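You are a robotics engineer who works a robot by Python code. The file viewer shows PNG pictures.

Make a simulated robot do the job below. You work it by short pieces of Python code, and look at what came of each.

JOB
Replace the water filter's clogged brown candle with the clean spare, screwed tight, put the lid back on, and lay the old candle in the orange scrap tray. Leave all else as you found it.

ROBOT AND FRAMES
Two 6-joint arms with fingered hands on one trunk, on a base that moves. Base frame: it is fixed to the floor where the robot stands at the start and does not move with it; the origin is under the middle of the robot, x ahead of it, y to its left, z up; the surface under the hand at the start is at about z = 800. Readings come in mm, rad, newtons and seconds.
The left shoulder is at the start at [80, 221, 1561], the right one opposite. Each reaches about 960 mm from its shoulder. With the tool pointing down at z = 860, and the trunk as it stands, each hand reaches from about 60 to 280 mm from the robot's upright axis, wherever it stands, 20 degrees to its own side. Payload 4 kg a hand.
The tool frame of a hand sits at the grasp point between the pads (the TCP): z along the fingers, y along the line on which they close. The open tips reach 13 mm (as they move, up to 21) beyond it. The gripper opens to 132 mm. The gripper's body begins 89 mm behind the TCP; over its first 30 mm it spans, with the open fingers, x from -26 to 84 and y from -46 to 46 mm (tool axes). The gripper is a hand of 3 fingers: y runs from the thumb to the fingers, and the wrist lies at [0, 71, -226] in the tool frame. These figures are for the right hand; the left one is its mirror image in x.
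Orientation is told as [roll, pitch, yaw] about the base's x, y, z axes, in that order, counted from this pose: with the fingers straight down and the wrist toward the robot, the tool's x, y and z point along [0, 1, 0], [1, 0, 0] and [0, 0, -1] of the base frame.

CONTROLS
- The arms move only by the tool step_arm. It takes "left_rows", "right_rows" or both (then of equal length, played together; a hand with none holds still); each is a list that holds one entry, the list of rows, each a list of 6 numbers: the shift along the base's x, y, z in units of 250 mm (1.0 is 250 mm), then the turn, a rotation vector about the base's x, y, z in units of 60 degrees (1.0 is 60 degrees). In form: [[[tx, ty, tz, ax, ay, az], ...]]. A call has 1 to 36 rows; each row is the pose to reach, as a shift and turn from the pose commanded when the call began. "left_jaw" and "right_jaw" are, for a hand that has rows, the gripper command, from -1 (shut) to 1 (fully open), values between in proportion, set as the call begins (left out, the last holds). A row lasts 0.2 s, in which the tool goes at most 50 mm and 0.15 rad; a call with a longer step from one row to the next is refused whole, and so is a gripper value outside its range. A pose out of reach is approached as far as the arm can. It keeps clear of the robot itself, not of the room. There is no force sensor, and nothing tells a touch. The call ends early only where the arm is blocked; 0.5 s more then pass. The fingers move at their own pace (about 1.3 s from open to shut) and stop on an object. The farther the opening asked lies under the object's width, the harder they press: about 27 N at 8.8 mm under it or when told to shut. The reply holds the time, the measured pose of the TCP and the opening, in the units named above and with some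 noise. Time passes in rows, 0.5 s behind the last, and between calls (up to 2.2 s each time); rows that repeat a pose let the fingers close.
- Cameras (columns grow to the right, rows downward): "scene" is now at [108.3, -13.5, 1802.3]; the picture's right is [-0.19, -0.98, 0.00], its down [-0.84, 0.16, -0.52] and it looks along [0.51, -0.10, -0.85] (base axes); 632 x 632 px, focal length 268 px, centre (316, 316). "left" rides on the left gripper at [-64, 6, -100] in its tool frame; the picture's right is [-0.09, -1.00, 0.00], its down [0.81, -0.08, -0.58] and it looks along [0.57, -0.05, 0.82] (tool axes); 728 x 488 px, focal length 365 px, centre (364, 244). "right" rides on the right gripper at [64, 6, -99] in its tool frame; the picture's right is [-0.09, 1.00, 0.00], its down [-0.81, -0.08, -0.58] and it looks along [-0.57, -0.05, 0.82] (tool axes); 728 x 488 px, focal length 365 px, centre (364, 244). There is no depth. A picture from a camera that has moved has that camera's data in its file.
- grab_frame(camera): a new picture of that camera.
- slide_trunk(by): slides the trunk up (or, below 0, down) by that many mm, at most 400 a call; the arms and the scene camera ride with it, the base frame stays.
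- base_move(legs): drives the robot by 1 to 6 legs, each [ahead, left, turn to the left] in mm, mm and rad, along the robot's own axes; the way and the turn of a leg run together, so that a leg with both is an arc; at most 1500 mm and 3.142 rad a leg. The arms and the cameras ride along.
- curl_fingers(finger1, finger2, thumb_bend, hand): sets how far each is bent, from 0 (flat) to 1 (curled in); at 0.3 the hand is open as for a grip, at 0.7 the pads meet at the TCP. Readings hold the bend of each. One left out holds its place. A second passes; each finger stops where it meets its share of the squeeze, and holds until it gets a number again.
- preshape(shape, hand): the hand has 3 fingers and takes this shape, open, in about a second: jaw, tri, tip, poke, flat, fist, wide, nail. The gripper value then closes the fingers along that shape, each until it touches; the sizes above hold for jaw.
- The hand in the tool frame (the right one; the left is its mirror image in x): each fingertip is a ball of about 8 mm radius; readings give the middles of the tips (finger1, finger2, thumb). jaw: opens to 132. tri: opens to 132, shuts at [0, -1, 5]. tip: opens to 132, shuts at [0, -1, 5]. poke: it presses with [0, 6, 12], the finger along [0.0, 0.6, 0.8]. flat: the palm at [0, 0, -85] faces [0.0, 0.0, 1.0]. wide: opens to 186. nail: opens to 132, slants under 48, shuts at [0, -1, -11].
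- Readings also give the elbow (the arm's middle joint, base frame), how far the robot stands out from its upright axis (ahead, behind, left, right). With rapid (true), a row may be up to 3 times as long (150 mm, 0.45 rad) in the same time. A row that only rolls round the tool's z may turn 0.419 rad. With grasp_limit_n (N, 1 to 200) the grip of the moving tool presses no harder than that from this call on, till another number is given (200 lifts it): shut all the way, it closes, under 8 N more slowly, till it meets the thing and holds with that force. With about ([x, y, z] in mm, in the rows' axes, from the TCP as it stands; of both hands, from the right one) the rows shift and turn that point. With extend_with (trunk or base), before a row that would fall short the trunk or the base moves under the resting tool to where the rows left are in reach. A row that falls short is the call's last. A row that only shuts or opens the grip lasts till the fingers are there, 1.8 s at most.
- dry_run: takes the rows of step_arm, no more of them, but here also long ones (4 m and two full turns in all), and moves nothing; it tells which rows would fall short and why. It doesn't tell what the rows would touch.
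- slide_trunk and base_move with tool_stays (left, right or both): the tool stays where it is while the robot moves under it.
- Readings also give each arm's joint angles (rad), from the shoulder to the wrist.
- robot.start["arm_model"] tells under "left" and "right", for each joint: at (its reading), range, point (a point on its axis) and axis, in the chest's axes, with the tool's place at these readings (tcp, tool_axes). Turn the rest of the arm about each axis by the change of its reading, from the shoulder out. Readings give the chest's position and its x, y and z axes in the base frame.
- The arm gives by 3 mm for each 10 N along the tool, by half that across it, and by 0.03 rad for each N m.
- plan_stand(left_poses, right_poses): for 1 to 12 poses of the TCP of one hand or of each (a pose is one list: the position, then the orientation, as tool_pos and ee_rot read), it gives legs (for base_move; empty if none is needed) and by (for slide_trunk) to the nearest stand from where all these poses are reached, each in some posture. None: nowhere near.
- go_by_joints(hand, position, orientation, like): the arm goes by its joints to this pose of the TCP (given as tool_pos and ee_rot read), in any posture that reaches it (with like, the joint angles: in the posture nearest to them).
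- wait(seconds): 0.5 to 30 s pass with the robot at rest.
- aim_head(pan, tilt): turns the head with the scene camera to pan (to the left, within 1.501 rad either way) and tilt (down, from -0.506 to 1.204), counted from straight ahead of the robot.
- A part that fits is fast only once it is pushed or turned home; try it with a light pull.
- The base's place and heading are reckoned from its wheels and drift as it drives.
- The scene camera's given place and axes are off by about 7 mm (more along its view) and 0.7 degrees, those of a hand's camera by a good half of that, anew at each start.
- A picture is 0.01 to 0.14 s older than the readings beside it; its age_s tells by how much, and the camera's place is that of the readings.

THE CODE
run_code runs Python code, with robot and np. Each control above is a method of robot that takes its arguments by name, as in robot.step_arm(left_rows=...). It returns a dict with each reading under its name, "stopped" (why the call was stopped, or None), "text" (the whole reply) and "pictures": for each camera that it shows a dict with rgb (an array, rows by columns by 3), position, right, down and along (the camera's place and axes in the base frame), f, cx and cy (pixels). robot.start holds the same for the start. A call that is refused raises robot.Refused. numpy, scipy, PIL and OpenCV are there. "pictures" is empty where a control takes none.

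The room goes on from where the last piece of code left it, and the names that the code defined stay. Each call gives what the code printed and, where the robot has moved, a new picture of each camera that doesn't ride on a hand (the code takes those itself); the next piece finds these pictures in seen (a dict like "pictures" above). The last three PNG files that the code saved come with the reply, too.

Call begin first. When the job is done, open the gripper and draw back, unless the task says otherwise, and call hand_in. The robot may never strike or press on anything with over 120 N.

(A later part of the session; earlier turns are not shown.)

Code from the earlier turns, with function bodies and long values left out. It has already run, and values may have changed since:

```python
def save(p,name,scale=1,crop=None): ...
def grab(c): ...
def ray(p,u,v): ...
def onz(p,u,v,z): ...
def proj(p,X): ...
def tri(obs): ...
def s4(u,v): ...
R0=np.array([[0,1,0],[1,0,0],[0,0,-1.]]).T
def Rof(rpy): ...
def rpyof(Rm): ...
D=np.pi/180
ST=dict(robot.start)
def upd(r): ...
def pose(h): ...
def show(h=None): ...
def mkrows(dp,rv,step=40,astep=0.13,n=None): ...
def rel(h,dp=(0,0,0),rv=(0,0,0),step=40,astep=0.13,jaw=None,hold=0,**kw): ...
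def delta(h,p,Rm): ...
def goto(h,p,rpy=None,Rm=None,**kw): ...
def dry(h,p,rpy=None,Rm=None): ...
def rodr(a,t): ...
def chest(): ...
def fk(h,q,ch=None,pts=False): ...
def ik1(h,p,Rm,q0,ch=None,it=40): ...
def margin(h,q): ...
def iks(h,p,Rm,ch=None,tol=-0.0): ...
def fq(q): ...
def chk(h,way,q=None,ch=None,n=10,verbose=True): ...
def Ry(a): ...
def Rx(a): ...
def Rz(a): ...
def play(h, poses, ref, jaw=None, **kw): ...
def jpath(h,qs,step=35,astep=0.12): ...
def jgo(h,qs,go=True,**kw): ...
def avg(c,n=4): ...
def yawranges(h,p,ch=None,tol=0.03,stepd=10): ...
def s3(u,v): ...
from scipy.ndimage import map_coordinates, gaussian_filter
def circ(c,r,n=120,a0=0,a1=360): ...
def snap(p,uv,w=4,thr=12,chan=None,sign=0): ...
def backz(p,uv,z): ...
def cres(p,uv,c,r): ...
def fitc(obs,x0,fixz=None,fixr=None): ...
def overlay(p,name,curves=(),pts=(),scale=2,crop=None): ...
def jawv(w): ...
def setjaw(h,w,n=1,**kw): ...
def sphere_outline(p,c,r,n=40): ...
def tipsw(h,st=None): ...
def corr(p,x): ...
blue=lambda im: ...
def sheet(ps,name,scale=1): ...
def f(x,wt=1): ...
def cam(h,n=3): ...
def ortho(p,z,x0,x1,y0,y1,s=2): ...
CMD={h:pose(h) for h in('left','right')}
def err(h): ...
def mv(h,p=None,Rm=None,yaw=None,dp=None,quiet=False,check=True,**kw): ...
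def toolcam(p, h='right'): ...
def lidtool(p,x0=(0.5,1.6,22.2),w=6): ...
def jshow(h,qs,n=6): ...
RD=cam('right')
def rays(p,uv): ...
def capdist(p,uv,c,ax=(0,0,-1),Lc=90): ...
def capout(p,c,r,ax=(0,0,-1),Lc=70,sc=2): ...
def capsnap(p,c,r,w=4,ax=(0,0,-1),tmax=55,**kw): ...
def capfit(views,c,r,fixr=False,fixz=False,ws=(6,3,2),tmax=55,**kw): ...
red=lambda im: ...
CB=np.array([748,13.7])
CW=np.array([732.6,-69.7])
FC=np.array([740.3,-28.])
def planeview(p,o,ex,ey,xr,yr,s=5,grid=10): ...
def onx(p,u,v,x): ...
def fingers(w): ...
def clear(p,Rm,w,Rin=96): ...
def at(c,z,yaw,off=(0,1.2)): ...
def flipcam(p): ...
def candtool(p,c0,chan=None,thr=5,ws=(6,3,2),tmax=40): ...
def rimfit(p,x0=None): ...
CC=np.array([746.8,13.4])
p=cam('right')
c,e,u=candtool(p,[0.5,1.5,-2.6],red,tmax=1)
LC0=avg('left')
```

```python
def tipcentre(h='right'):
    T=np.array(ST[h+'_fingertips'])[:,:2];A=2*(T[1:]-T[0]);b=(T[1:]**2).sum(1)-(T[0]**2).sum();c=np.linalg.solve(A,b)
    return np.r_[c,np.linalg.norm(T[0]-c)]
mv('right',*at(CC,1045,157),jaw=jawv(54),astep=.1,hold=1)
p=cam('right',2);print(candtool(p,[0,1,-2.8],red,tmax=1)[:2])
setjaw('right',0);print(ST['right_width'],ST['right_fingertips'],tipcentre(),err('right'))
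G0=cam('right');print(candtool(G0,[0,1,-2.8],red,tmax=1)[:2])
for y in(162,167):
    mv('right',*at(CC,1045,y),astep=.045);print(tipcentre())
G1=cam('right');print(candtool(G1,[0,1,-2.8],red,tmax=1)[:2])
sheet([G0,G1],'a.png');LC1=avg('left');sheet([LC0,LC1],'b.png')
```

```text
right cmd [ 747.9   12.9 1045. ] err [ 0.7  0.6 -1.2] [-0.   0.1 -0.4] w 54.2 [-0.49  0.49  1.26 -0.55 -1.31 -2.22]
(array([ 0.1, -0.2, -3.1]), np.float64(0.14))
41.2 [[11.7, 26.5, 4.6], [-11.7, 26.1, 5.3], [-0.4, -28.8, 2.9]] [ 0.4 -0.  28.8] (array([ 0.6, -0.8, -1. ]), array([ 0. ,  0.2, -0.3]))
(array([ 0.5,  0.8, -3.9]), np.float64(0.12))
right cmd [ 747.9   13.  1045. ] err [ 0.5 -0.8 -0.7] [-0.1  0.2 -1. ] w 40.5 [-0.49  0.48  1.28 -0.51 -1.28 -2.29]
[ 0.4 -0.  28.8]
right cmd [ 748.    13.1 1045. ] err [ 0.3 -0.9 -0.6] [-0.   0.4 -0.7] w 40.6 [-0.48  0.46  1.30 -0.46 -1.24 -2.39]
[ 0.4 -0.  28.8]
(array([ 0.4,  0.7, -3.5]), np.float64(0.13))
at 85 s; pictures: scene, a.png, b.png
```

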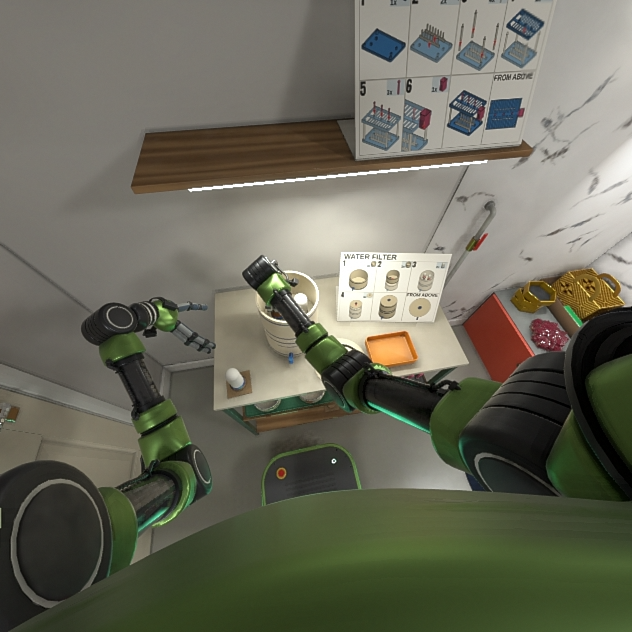

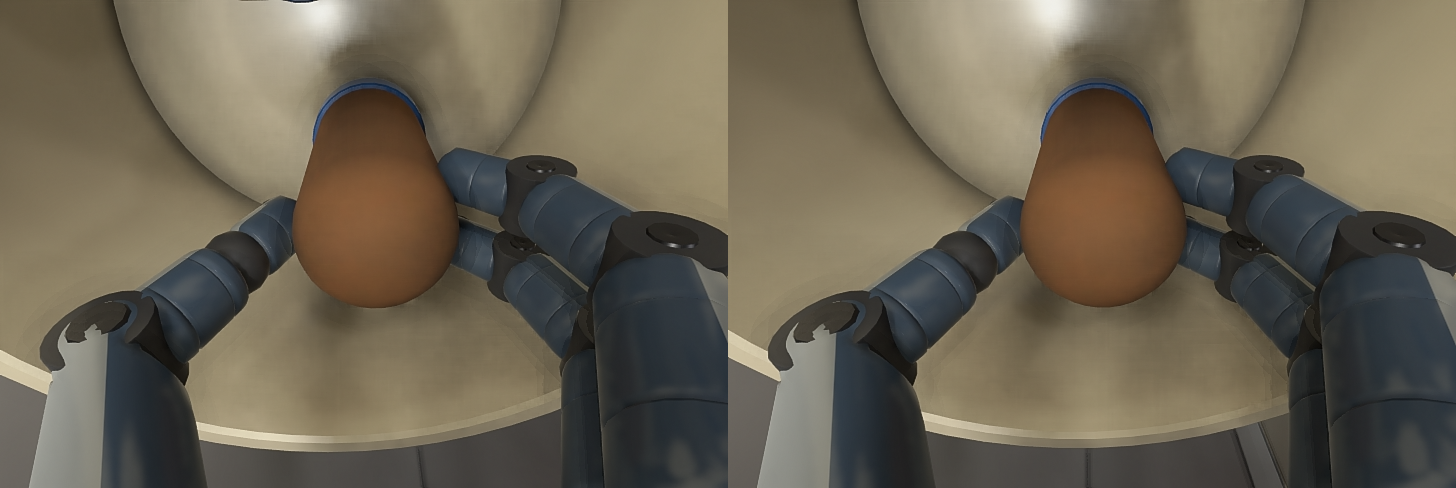

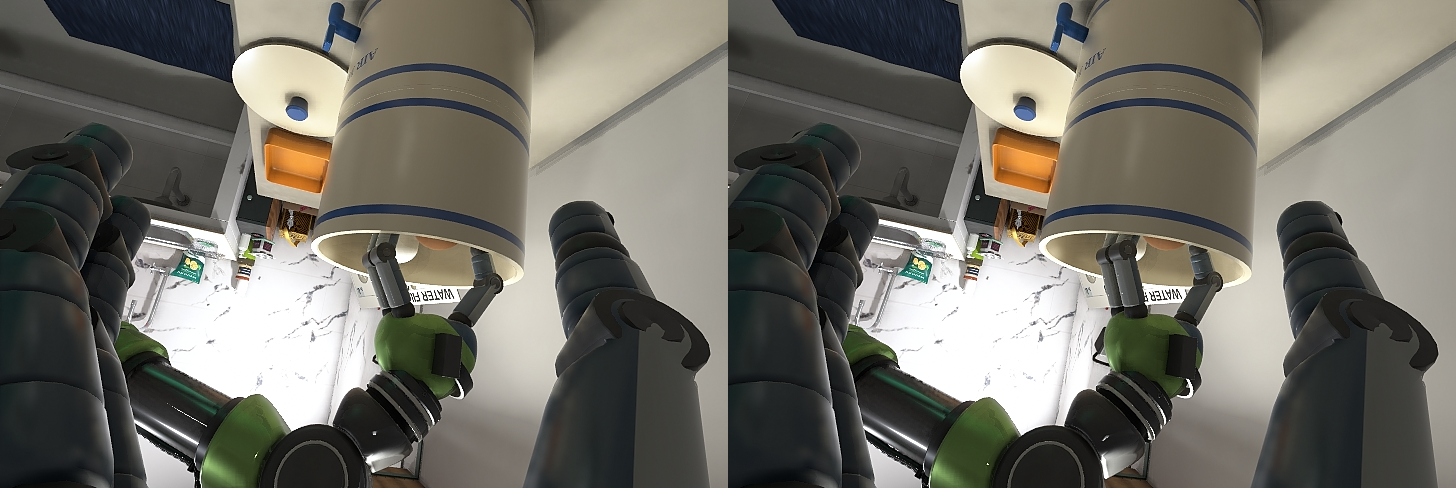

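```python
def turn(y1,z1=None,c=None,dps=6,hold=1,quiet=False,**kw):
    # turn the right hand about the candle's axis to yaw y1
    c=CC if c is None else c
    p0,Rc=CMD['right'];y0=(rpyof(Rc)[2]/D)%360;z0=p0[2];z1=z0 if z1 is None else z1
    n=max(1,int(np.ceil(abs(y1-y0)/dps)))
    P=[at(c,z0+(z1-z0)*i/n,y0+(y1-y0)*i/n) for i in range(1,n+1)];P+=[P[-1]]*hold
    r=play('right',P,CMD['right'],**kw);CMD['right']=P[-1];e=err('right')
    if not quiet: print('yaw',y1,'z',round(z1,1),'err',e[0],e[1],'w',ST['right_width'])
    if r['stopped']: CMD['right']=pose('right');raise Exception('stopped')
    return e
def browntop(p,chan=red):
    im=chan(p['rgb'].astype(float))[235:262,432:448].mean(1)
    g=-np.gradient(gaussian_filter(im,.8));i=g[3:-3].argmax()+3
    a,b,c=g[i-1:i+2];return 235+i+.5*(a-c)/(a-2*b+c)
def tankpos(p):
    g=p['rgb'].astype(float).mean(2);out=[]
    for im,o in((g[275:295,470:490].mean(1),275),(g[160:180,515:540].mean(0),515)):
        d=np.abs(np.gradient(gaussian_filter(im,.8)));i=d[2:-2].argmax()+2;a,b,c=d[i-1:i+2];out.append(round(o+i+.5*(a-c)/(a-2*b+c),2))
    return out
print(browntop(LC0),browntop(LC1),tankpos(LC0),tankpos(LC1))
TOT=36
turn(193)
setjaw('right',54);print(ST['right_width'])
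turn(175,dps=8);l=avg('left');print(browntop(l),tankpos(l));p=cam('right',2);print(candtool(p,[0,1,-2.8],red,tmax=1)[:2])
sheet([LC0,l],'b.png',1)
```

```text
248.9754641696315 249.15986533492176 [np.float64(287.89), np.float64(527.39)] [np.float64(291.87), np.float64(527.27)]
yaw 193 z 1045.0 err [-0.1 -0.9 -1.1] [ 0.1  0.2 -0.1] w 40.2
53.7
yaw 175 z 1045.0 err [ 0.7  0.4 -0.4] [ 0.2 -0.  -0.3] w 53.7
249.112562397663 [np.float64(287.98), np.float64(527.28)]
(array([ 0.5,  0.9, -2.5]), np.float64(0.13))
at 90 s; pictures: scene, b.png
```

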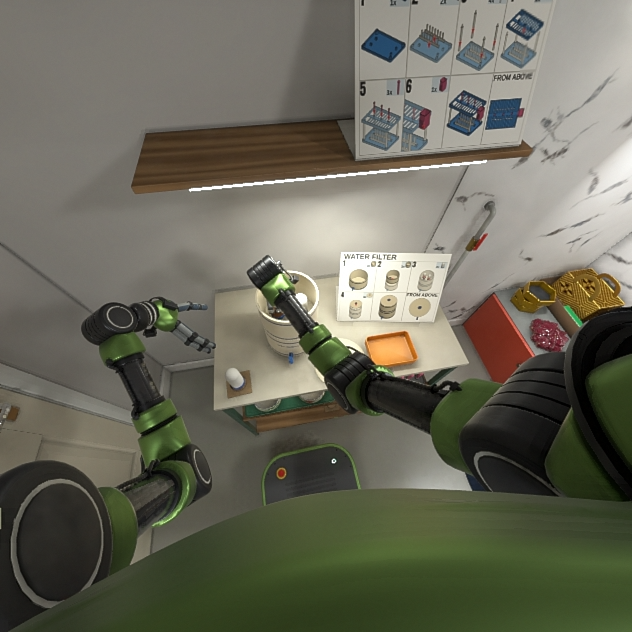

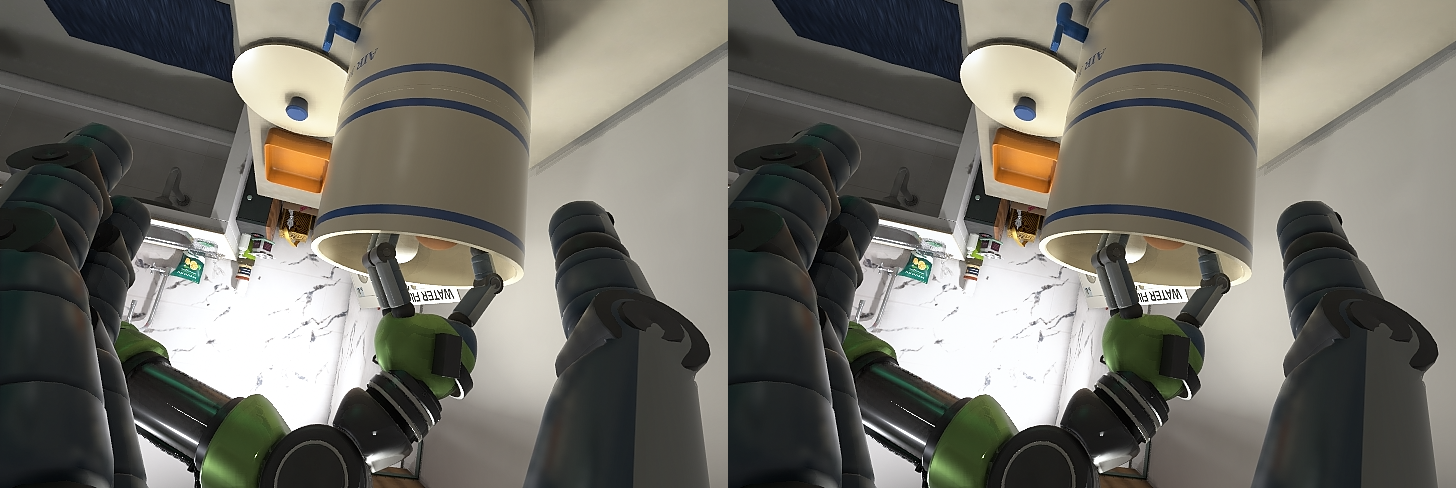

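```python
ZG=1045.
def unscrew():
    global TOT
    turn(157,ZG,dps=8,hold=0,quiet=True)
    setjaw('right',0)
    turn(175,ZG+.15,quiet=True,hold=0);e1=err('right')
    l=avg('left',2);bt=browntop(l)
    turn(193,ZG+.3,quiet=True);e=err('right');TOT+=36
    p=cam('right',1);c=candtool(p,[0.4,.8,-3.5],red,tmax=1)[0]
    print(TOT,'mid',e1[0],e1[1],'end',e[0],e[1],'w',ST['right_width'],'top %.2f'%bt,tankpos(l)[1],c)
    setjaw('right',54)
for i in range(4):
    unscrew();ZG+=.25
turn(175,dps=8);l=avg('left');print(browntop(l),tankpos(l));p=cam('right',2);print(candtool(p,[0,1,-2.8],red,tmax=1)[:2])
save(p,'a.png',4,(280,50,470,330))
```

```text
72 mid [ 0.2 -0.8 -2.4] [-0.3  0.3 -0.2] end [ 0.  -0.9 -2.4] [ 0.   0.5 -0.6] w 40.5 top 249.34 526.74 [ 0.2  1.2 -3.3]
108 mid [ 0.  -0.8 -1.1] [-0.   0.3 -0.2] end [-0.3 -1.  -1.1] [-0.1  0.2 -0.3] w 40.7 top 249.42 527.21 [ 0.3  0.8 -2.9]
144 mid [-0.4  0.5 -1.9] [ 0.2  0.2 -0.2] end [-0.5  0.2 -1.9] [-0.   0.3 -0.2] w 39.9 top 249.72 527.12 [ 0.6  0.6 -3.5]
180 mid [ 0.1  0.1 -2.5] [-0.2  0.1 -0.4] end [-0.1  0.2 -0.6] [-0.3  0.4 -0.4] w 40.9 top 250.01 527.08 [ 0.8  0.7 -3.5]
yaw 175 z 1046.0 err [ 0.5  0.  -0.6] [-0.1  0.  -0.4] w 53.5
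249.99466402029344 [np.float64(285.69), np.float64(527.37)]
(array([ 0.6,  0.5, -2.8]), np.float64(0.15))
at 119 s; pictures: scene, a.png
```

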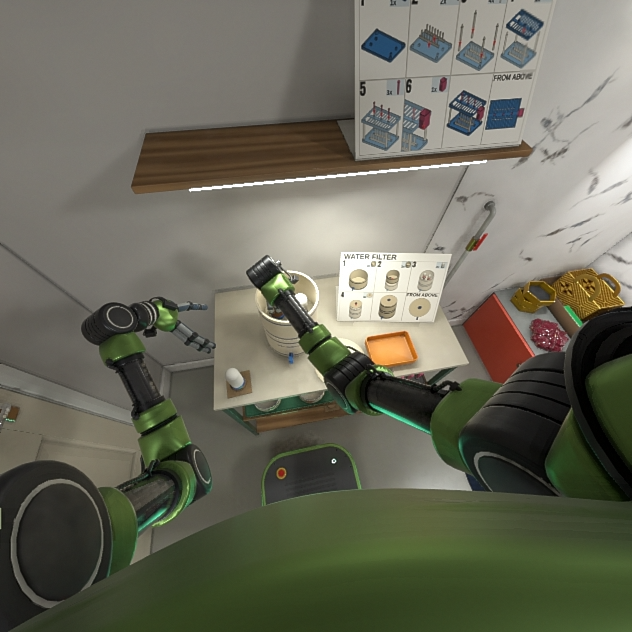

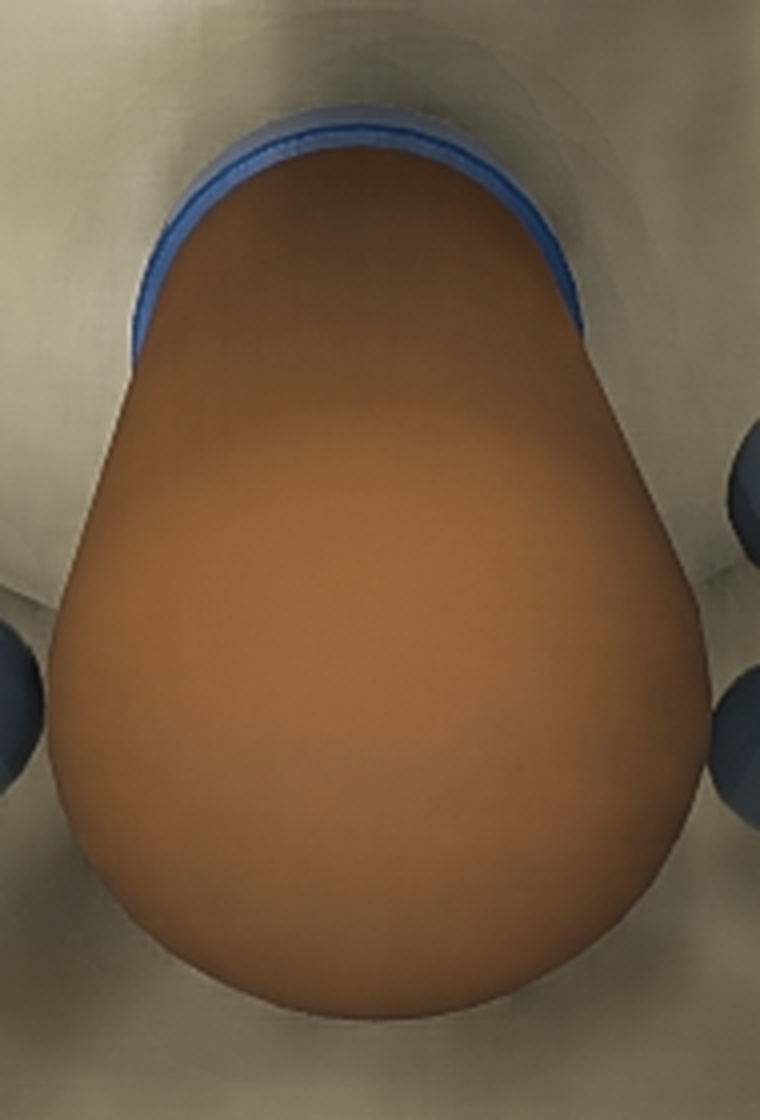

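```python
def unscrew2():
    global TOT
    turn(157,ZG,dps=8,hold=0,quiet=True)
    setjaw('right',0)
    turn(193,ZG+.2,quiet=True);e=err('right');TOT+=36
    l=avg('left',2);b0=browntop(l)
    turn(193,ZG+2.4,quiet=True);l2=avg('left',2);b1=browntop(l2)
    print(TOT,'end',e[0],e[1],'w',ST['right_width'],'top %.2f pulled %.2f'%(b0,b1),tankpos(l),tankpos(l2))
    if b1-b0>1.0: return True
    turn(193,ZG+.2,quiet=True,hold=0)
    setjaw('right',54)
    return False
for i in range(6):
    fr=unscrew2();ZG+=.2
    if fr:break
print(fr);l=avg('left');save(l,'b.png',4,(280,170,580,400))
```

```text
216 end [-0.6  0.3  0.4] [ 0.   0.4 -0.2] w 40.2 top 250.15 pulled 250.28 [np.float64(288.35), np.float64(527.84)] [np.float64(288.31), np.float64(526.95)]
252 end [ 0.1 -0.3 -0.9] [-0.2  0.3 -0.3] w 40.2 top 250.43 pulled 250.78 [np.float64(288.34), np.float64(527.23)] [np.float64(289.16), np.float64(527.0)]
288 end [ 1.4  1.4 -1.6] [ 0.2  0.3 -0.2] w 39.3 top 250.56 pulled 250.75 [np.float64(288.46), np.float64(527.72)] [np.float64(288.86), np.float64(527.34)]
324 end [ 0.6 -1.2 -0.9] [-0.1  0.1 -0.3] w 39.6 top 250.86 pulled 250.96 [np.float64(288.44), np.float64(527.62)] [np.float64(288.45), np.float64(527.13)]
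360 end [-0.1 -0.9 -0.7] [-0.3 -0.  -0.3] w 40.8 top 250.93 pulled 251.08 [np.float64(288.35), np.float64(527.74)] [np.float64(288.16), np.float64(527.47)]
396 end [-1.1 -0.4 -0.2] [ 0.1  0.4 -0.4] w 40.4 top 251.08 pulled 251.17 [np.float64(288.1), np.float64(527.68)] [np.float64(288.05), np.float64(527.27)]
False
at 161 s; pictures: scene, b.png
```

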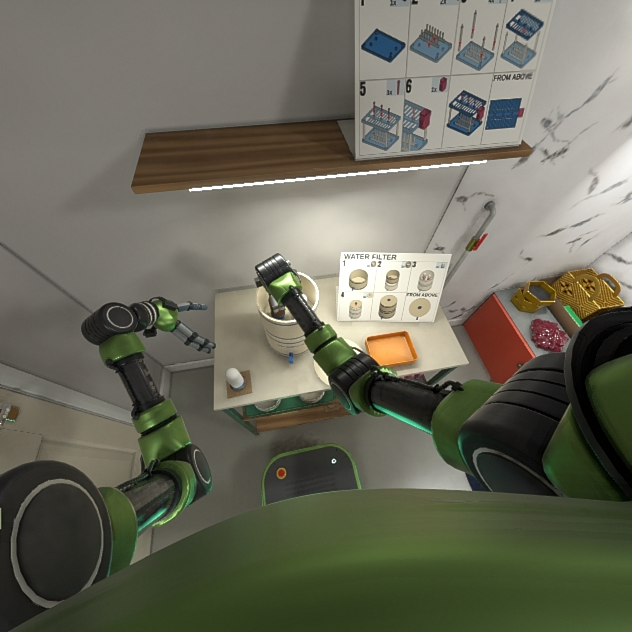

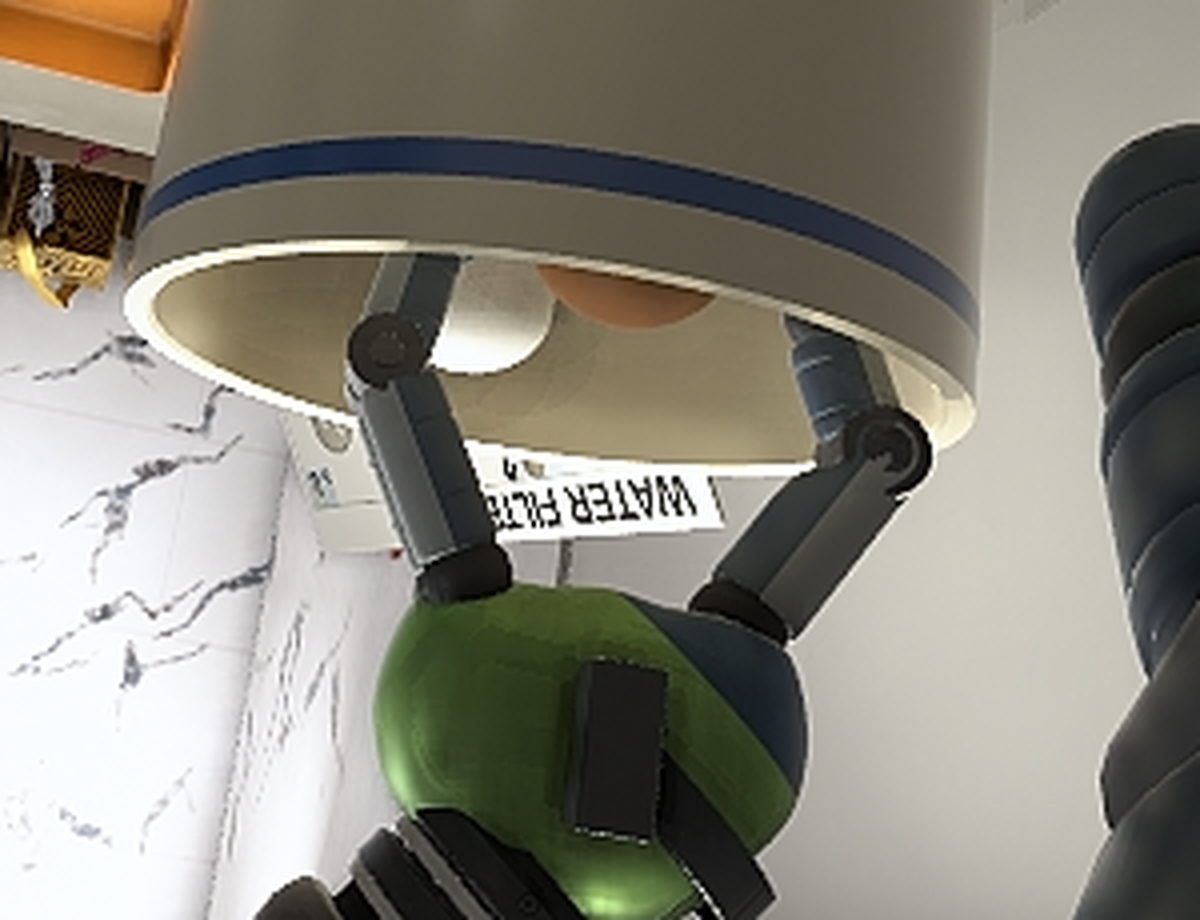

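```python
for i in range(8):
    fr=unscrew2();ZG+=.2
    if fr:break
print(fr);l=avg('left');save(l,'b.png',4,(280,170,580,400));p=cam('right');save(p,'a.png',1.5)
```

```text
432 end [ 0.9 -0.1  0.3] [-0.1  0.2 -0.4] w 41.2 top 251.15 pulled 251.39 [np.float64(288.02), np.float64(527.77)] [np.float64(288.01), np.float64(527.24)]
468 end [ 0.7  0.3 -1. ] [-0.2  0.1 -0.5] w 39.7 top 251.52 pulled 251.72 [np.float64(288.0), np.float64(527.49)] [np.float64(288.03), np.float64(527.02)]
504 end [ 0.4  0.4 -1.4] [ 0.1  0.4 -0.4] w 41.2 top 251.87 pulled 252.03 [np.float64(288.23), np.float64(527.27)] [np.float64(288.35), np.float64(526.5)]
540 end [ 1.4 -0.9 -0.3] [-0.1  0.4 -0.4] w 40.3 top 251.89 pulled 252.14 [np.float64(288.04), np.float64(527.74)] [np.float64(288.08), np.float64(527.39)]
576 end [-0.3 -0.6 -0.4] [ 0.2  0.3 -0.5] w 40.2 top 252.28 pulled 252.31 [np.float64(288.04), np.float64(527.3)] [np.float64(288.0), np.float64(527.07)]
612 end [-1.   1.  -0.4] [-0.2  0.2 -0.4] w 40.4 top 252.33 pulled 252.67 [np.float64(287.9), np.float64(527.4)] [np.float64(288.16), np.float64(526.4)]
648 end [ 0.   0.1 -0.2] [-0.2  0.2 -0.1] w 40.0 top 252.55 pulled 252.81 [np.float64(288.12), np.float64(527.36)] [np.float64(288.24), np.float64(526.7)]
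684 end [ 0.4 -0.2 -1.6] [-0.3  0.3 -0.4] w 40.1 top 252.55 pulled 252.86 [np.float64(287.91), np.float64(527.83)] [np.float64(288.16), np.float64(527.61)]
False
at 219 s; pictures: scene, b.png, a.png
```

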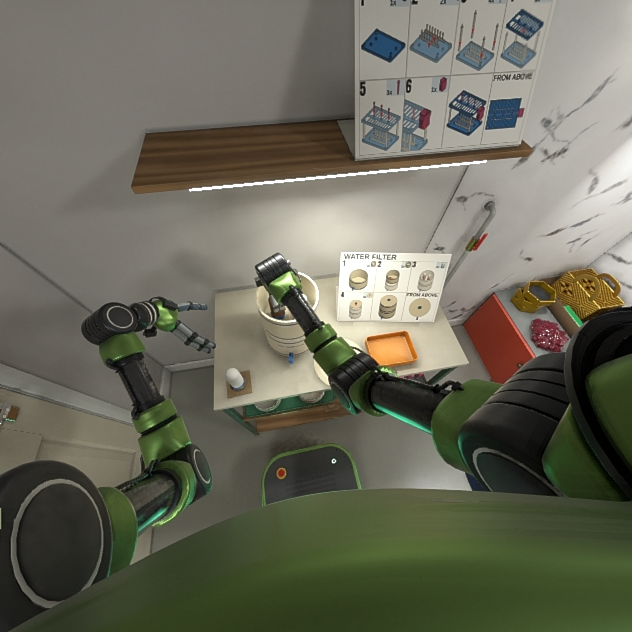

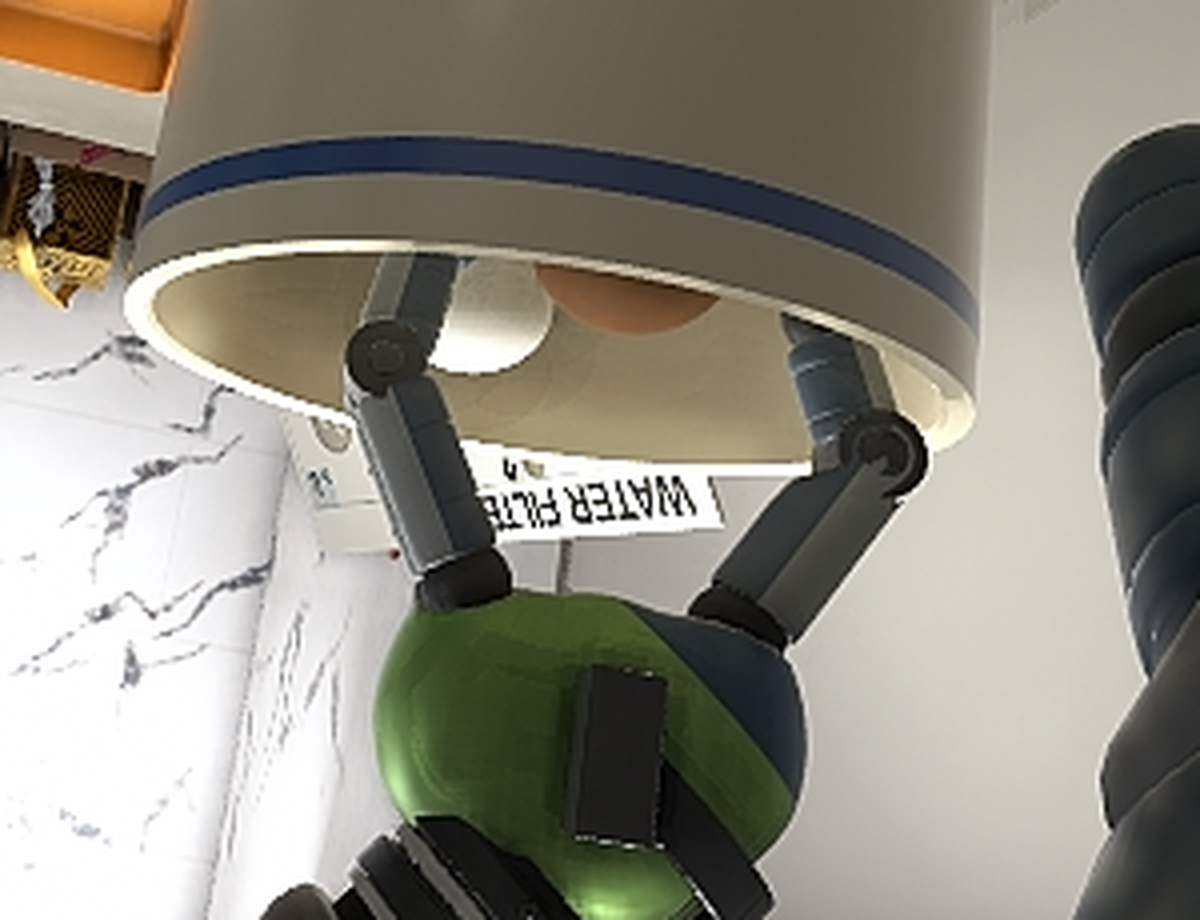

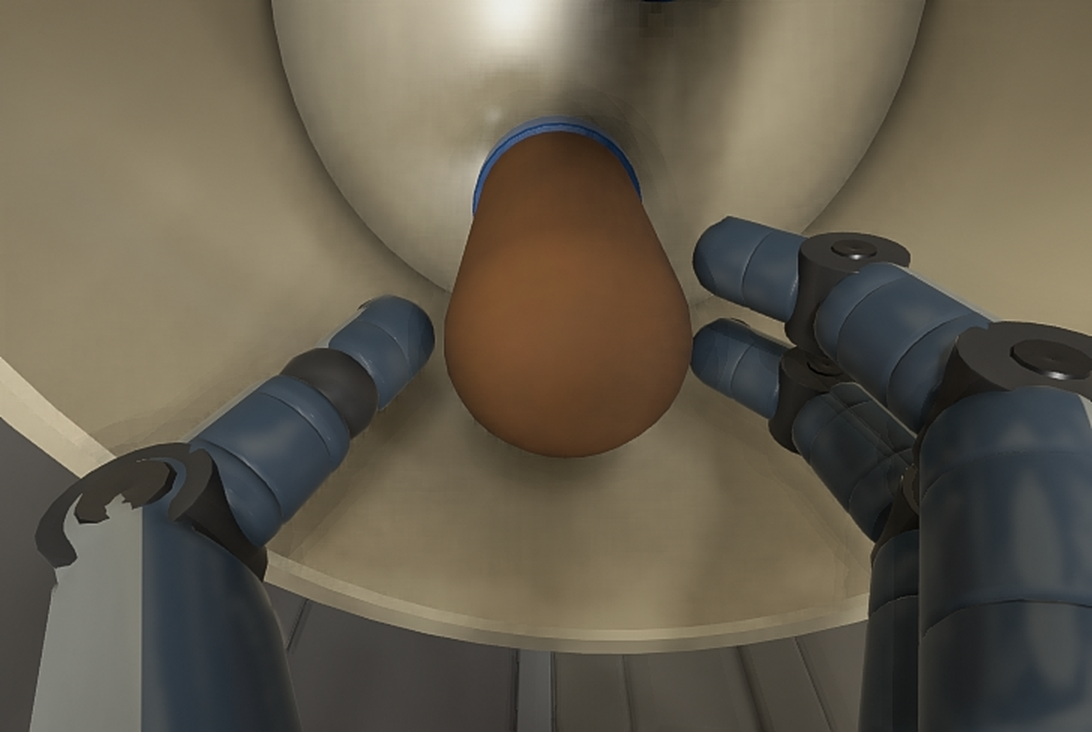

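```python
for i in range(6):
    fr=unscrew2();ZG+=.2
    if fr:break
print(fr);l=avg('left');save(l,'b.png',4,(280,170,580,400));p=cam('right');save(p,'a.png',1.5)
```

```text
720 end [1.2 1.1 0.4] [-0.2  0.1 -0.3] w 39.7 top 253.15 pulled 253.19 [np.float64(288.24), np.float64(526.6)] [np.float64(288.35), np.float64(526.52)]
756 end [-0.6 -0.3 -0.4] [ 0.   0.2 -0.2] w 40.9 top 253.08 pulled 253.26 [np.float64(288.11), np.float64(527.6)] [np.float64(288.29), np.float64(526.44)]
792 end [ 0.2  0.1 -1.7] [ 0.1  0.2 -0.3] w 40.8 top 253.23 pulled 253.57 [np.float64(288.16), np.float64(527.37)] [np.float64(288.48), np.float64(526.13)]
828 end [-0.3  0.5 -2.4] [-0.1  0.2 -0.3] w 39.6 top 253.46 pulled 253.44 [np.float64(288.22), np.float64(527.58)] [np.float64(288.3), np.float64(527.15)]
864 end [-0.3  0.4 -2.3] [-0.1  0.2 -0.2] w 41.1 top 253.85 pulled 253.94 [np.float64(288.24), np.float64(527.13)] [np.float64(288.55), np.float64(526.35)]
900 end [ 0.9 -1.5 -1.2] [ 0.   0.2 -0.3] w 40.2 top 254.00 pulled 254.22 [np.float64(288.66), np.float64(527.03)] [np.float64(289.05), np.float64(526.37)]
False
at 266 s; pictures: scene, b.png, a.png
```

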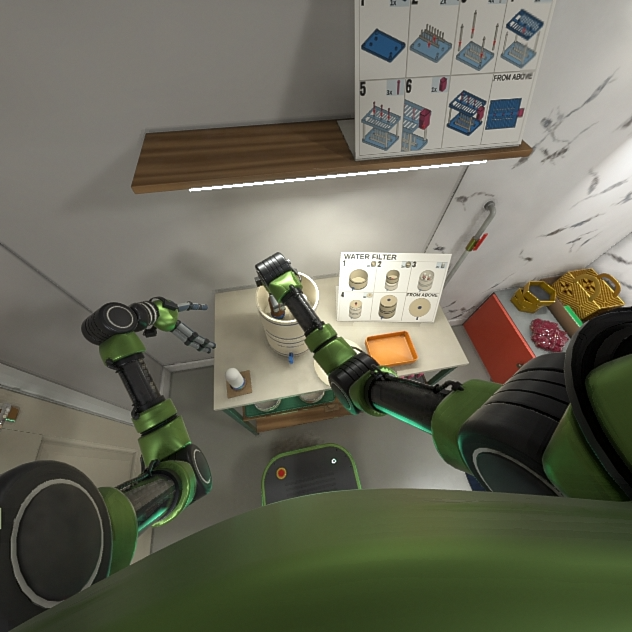

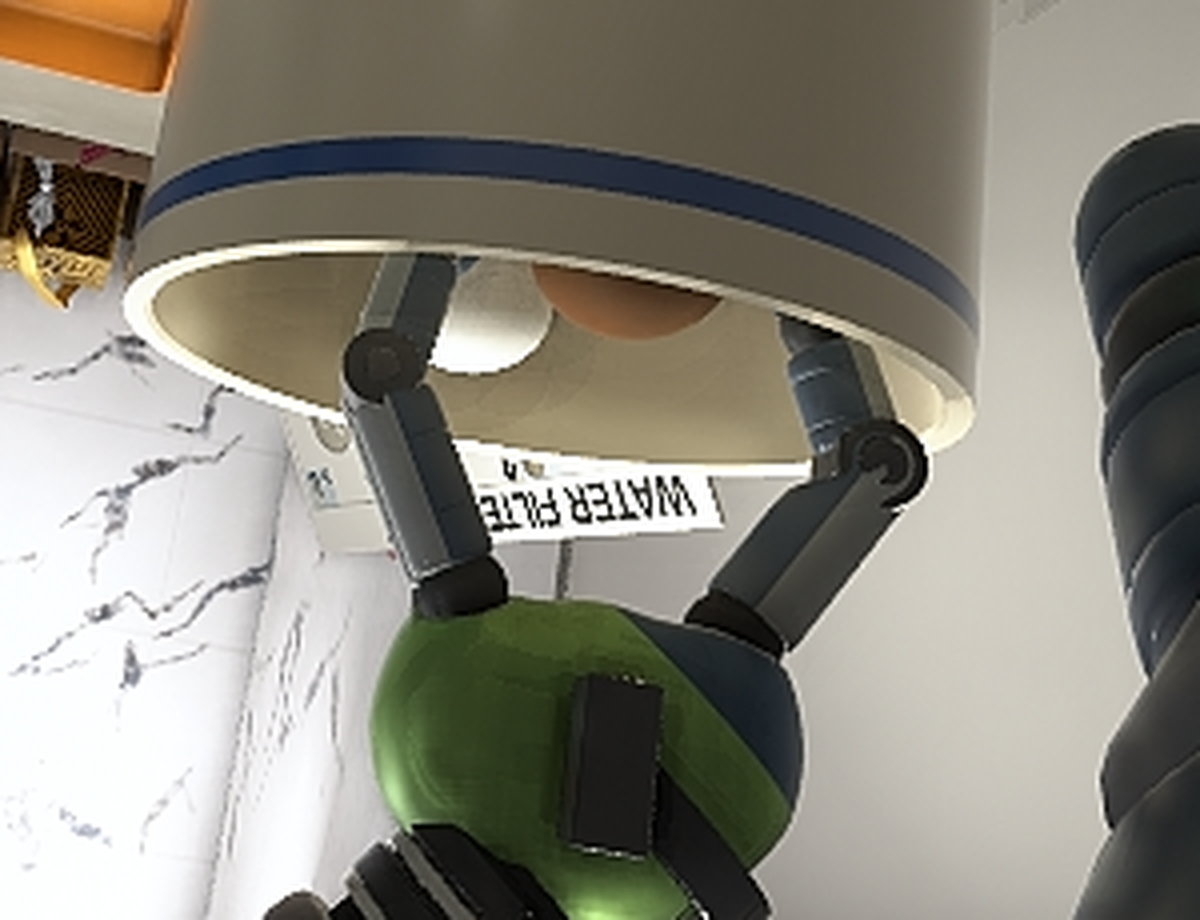

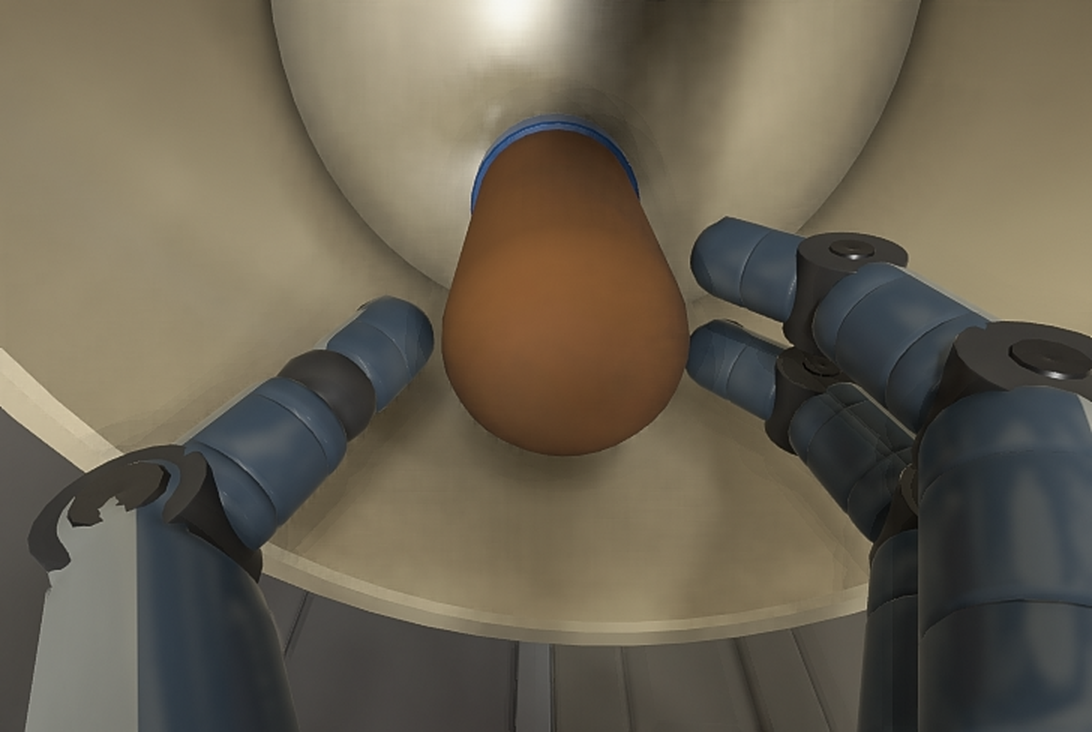

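```python
for i in range(7):
    fr=unscrew2();ZG+=.17
    if fr:break
print(fr);l=avg('left');save(l,'b.png',4,(280,170,580,400));p=cam('right');save(p,'a.png',1.5)
```

```text
936 end [-0.4 -0.2 -1.4] [-0.3  0.4 -0.4] w 40.9 top 254.08 pulled 254.38 [np.float64(288.99), np.float64(527.6)] [np.float64(285.69), np.float64(526.8)]
972 end [-0.3  0.9 -2.3] [-0.1  0.1 -0.2] w 40.7 top 254.43 pulled 254.70 [np.float64(288.49), np.float64(527.19)] [np.float64(288.85), np.float64(526.47)]
1008 end [ 0.2 -0.1 -0.1] [-0.2  0.4 -0.2] w 41.1 top 254.56 pulled 254.83 [np.float64(285.62), np.float64(527.66)] [np.float64(285.72), np.float64(527.01)]
1044 end [-0.7  1.  -1.4] [ 0.1  0.2 -0.3] w 41.0 top 254.89 pulled 254.99 [np.float64(288.75), np.float64(527.0)] [np.float64(288.97), np.float64(526.56)]
1080 end [ 1.6  0.  -1.2] [-0.1  0.3 -0.1] w 40.3 top 254.82 pulled 255.07 [np.float64(285.57), np.float64(527.72)] [np.float64(285.72), np.float64(526.31)]
1116 end [ 0.1  0.9 -0.2] [-0.1  0.4 -0.3] w 40.6 top 255.74 pulled 258.72 [np.float64(285.62), np.float64(527.31)] [np.float64(285.42), np.float64(527.09)]
True
at 307 s; pictures: scene, b.png, a.png
```

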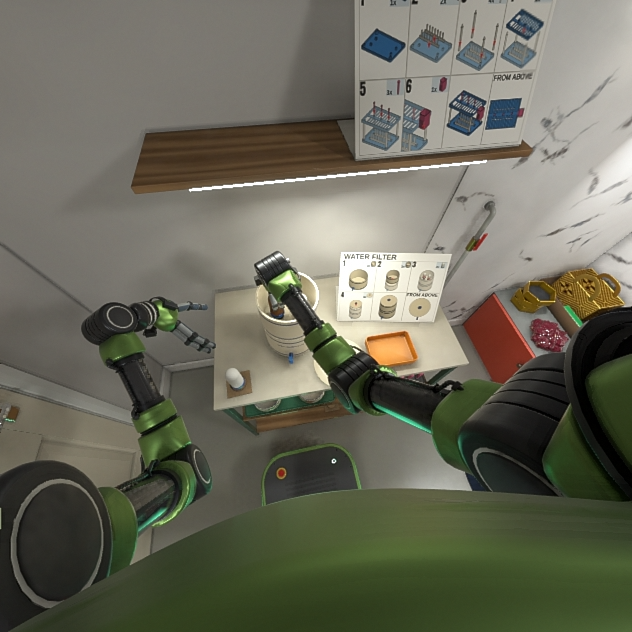

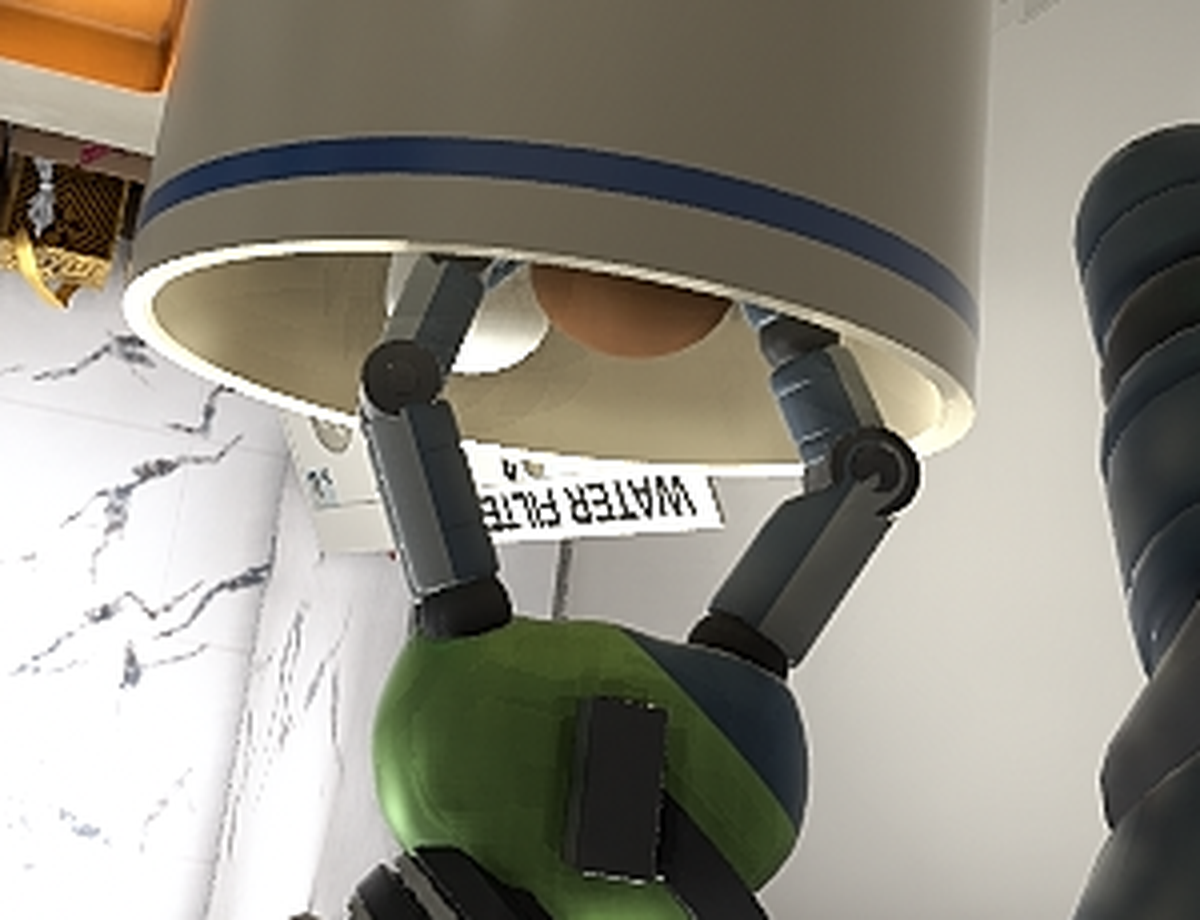

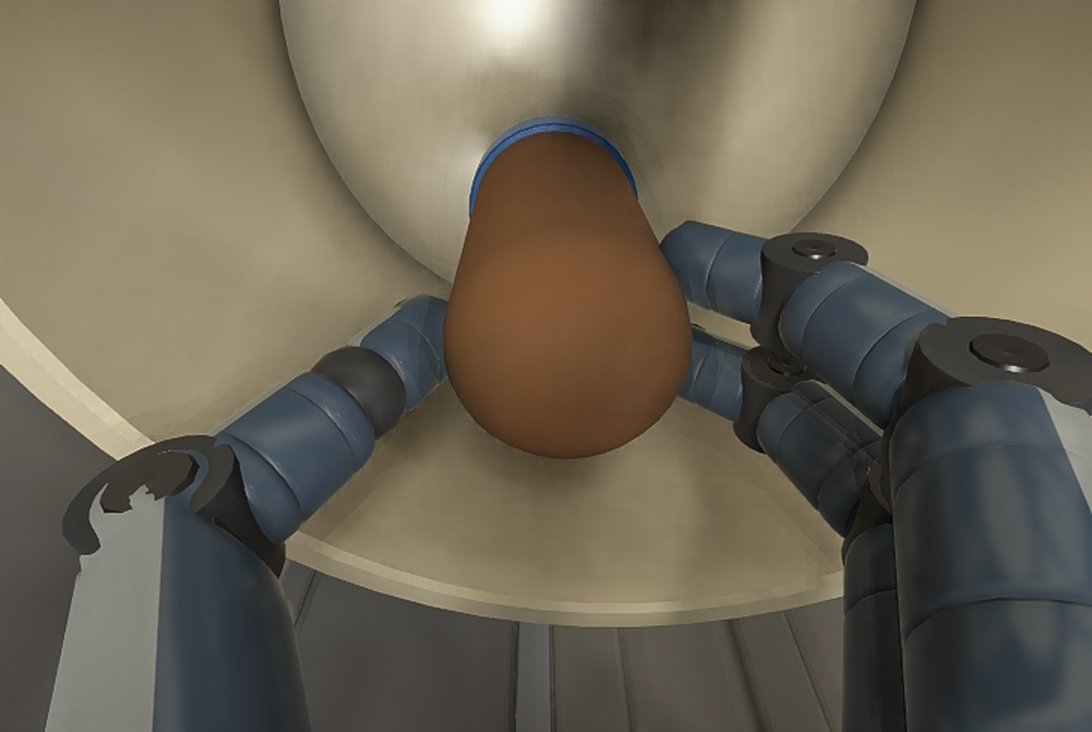

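```python
ZFREE=ZG;print(ZG,CMD['right'][0])
p=cam('right');GOLD=p;print(candtool(p,[0,1,-2.8],red,tmax=1)[:2])
for z in(1060,1070,1085):
    mv('right',*at(CC,z,193),step=3);l=avg('left',2);print(tankpos(l))
mv('right',*at(CC,1120,178),step=8)
p=cam('right');print(candtool(p,[0,1,-2.8],red,tmax=1)[:2]);l=avg('left');sheet([p,l],'a.png')
chk('right',[at(CC,1205,178)])
```

```text
1051.0200000000013 [ 748.    13.7 1053.3]
(array([ 0.3,  1.5, -2.8]), np.float64(0.15))
right cmd [ 748.    13.7 1060. ] err [0.5 0.4 1.2] [-0.1  0.2 -0.3] w 40.6 [-0.42  0.43  1.40 -0.14 -1.15 -2.93]
[np.float64(285.54), np.float64(527.19)]
right cmd [ 748.    13.7 1070. ] err [ 0.8  0.3 -0.4] [-0.2  0.2 -0.3] w 40.6 [-0.42  0.43  1.42 -0.14 -1.17 -2.93]
[np.float64(281.74), np.float64(527.1)]
right cmd [ 748.    13.7 1085. ] err [-0.1  0.9  1.1] [-0.1  0.2 -0.3] w 40.6 [-0.42  0.44  1.46 -0.14 -1.22 -2.94]
[np.float64(279.65), np.float64(527.15)]
right cmd [ 748.    13.4 1120. ] err [0.5 0.  1.3] [-0.1  0.  -0.4] w 40.6 [-0.46  0.48  1.50 -0.32 -1.36 -2.68]
(array([ 0.3,  1.2, -2.8]), np.float64(0.14))
[ 748.   13. 1205.] True [-0.45  0.58  1.59 -0.30 -1.53 -2.75] min margin 0.26 j6
at 313 s; pictures: scene, a.png
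```

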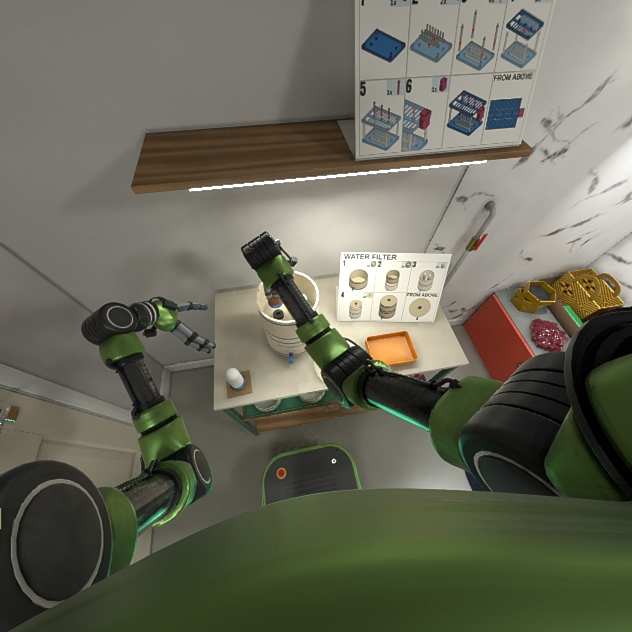

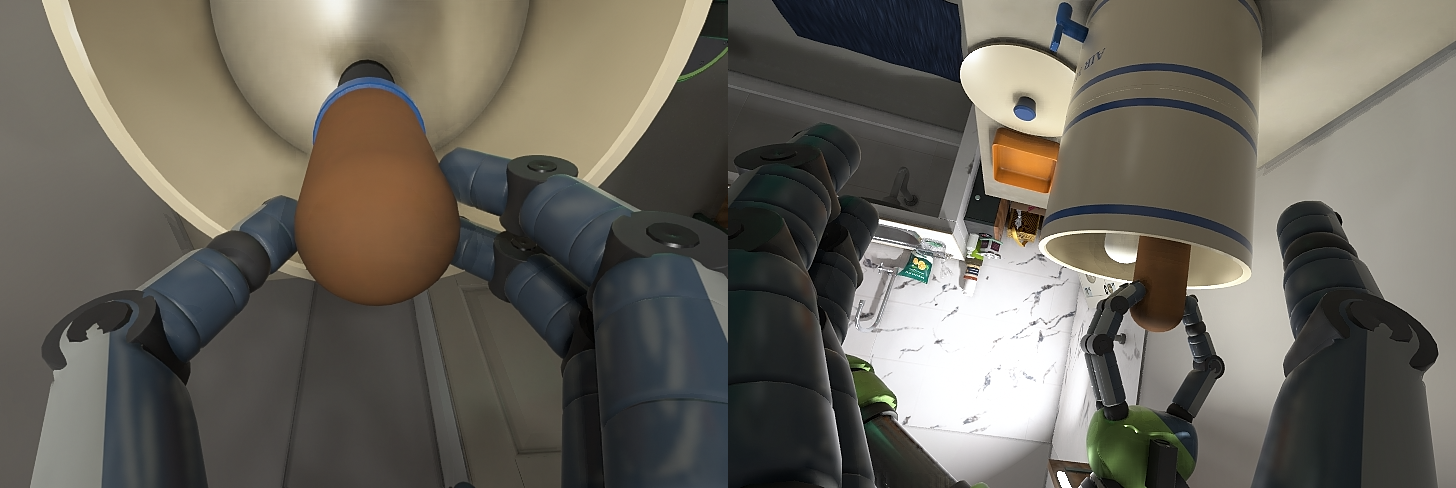

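```python
mv('right',*at([735,10],1200,178),step=15,hold=2)
LD=avg('left');LD['st']=dict(ST);p=cam('right');RS1=p
save(LD,'a.png',5,(330,210,540,440));save(p,'b.png',4,(250,0,500,200))
```

```text
right cmd [ 736.2   10.  1200. ] err [-1.1  0.8 -1.1] [-0.1 -0.1 -0.3] w 40.9 [-0.46  0.54  1.66 -0.32 -1.56 -2.74]
at 315 s; pictures: scene, a.png, b.png
```

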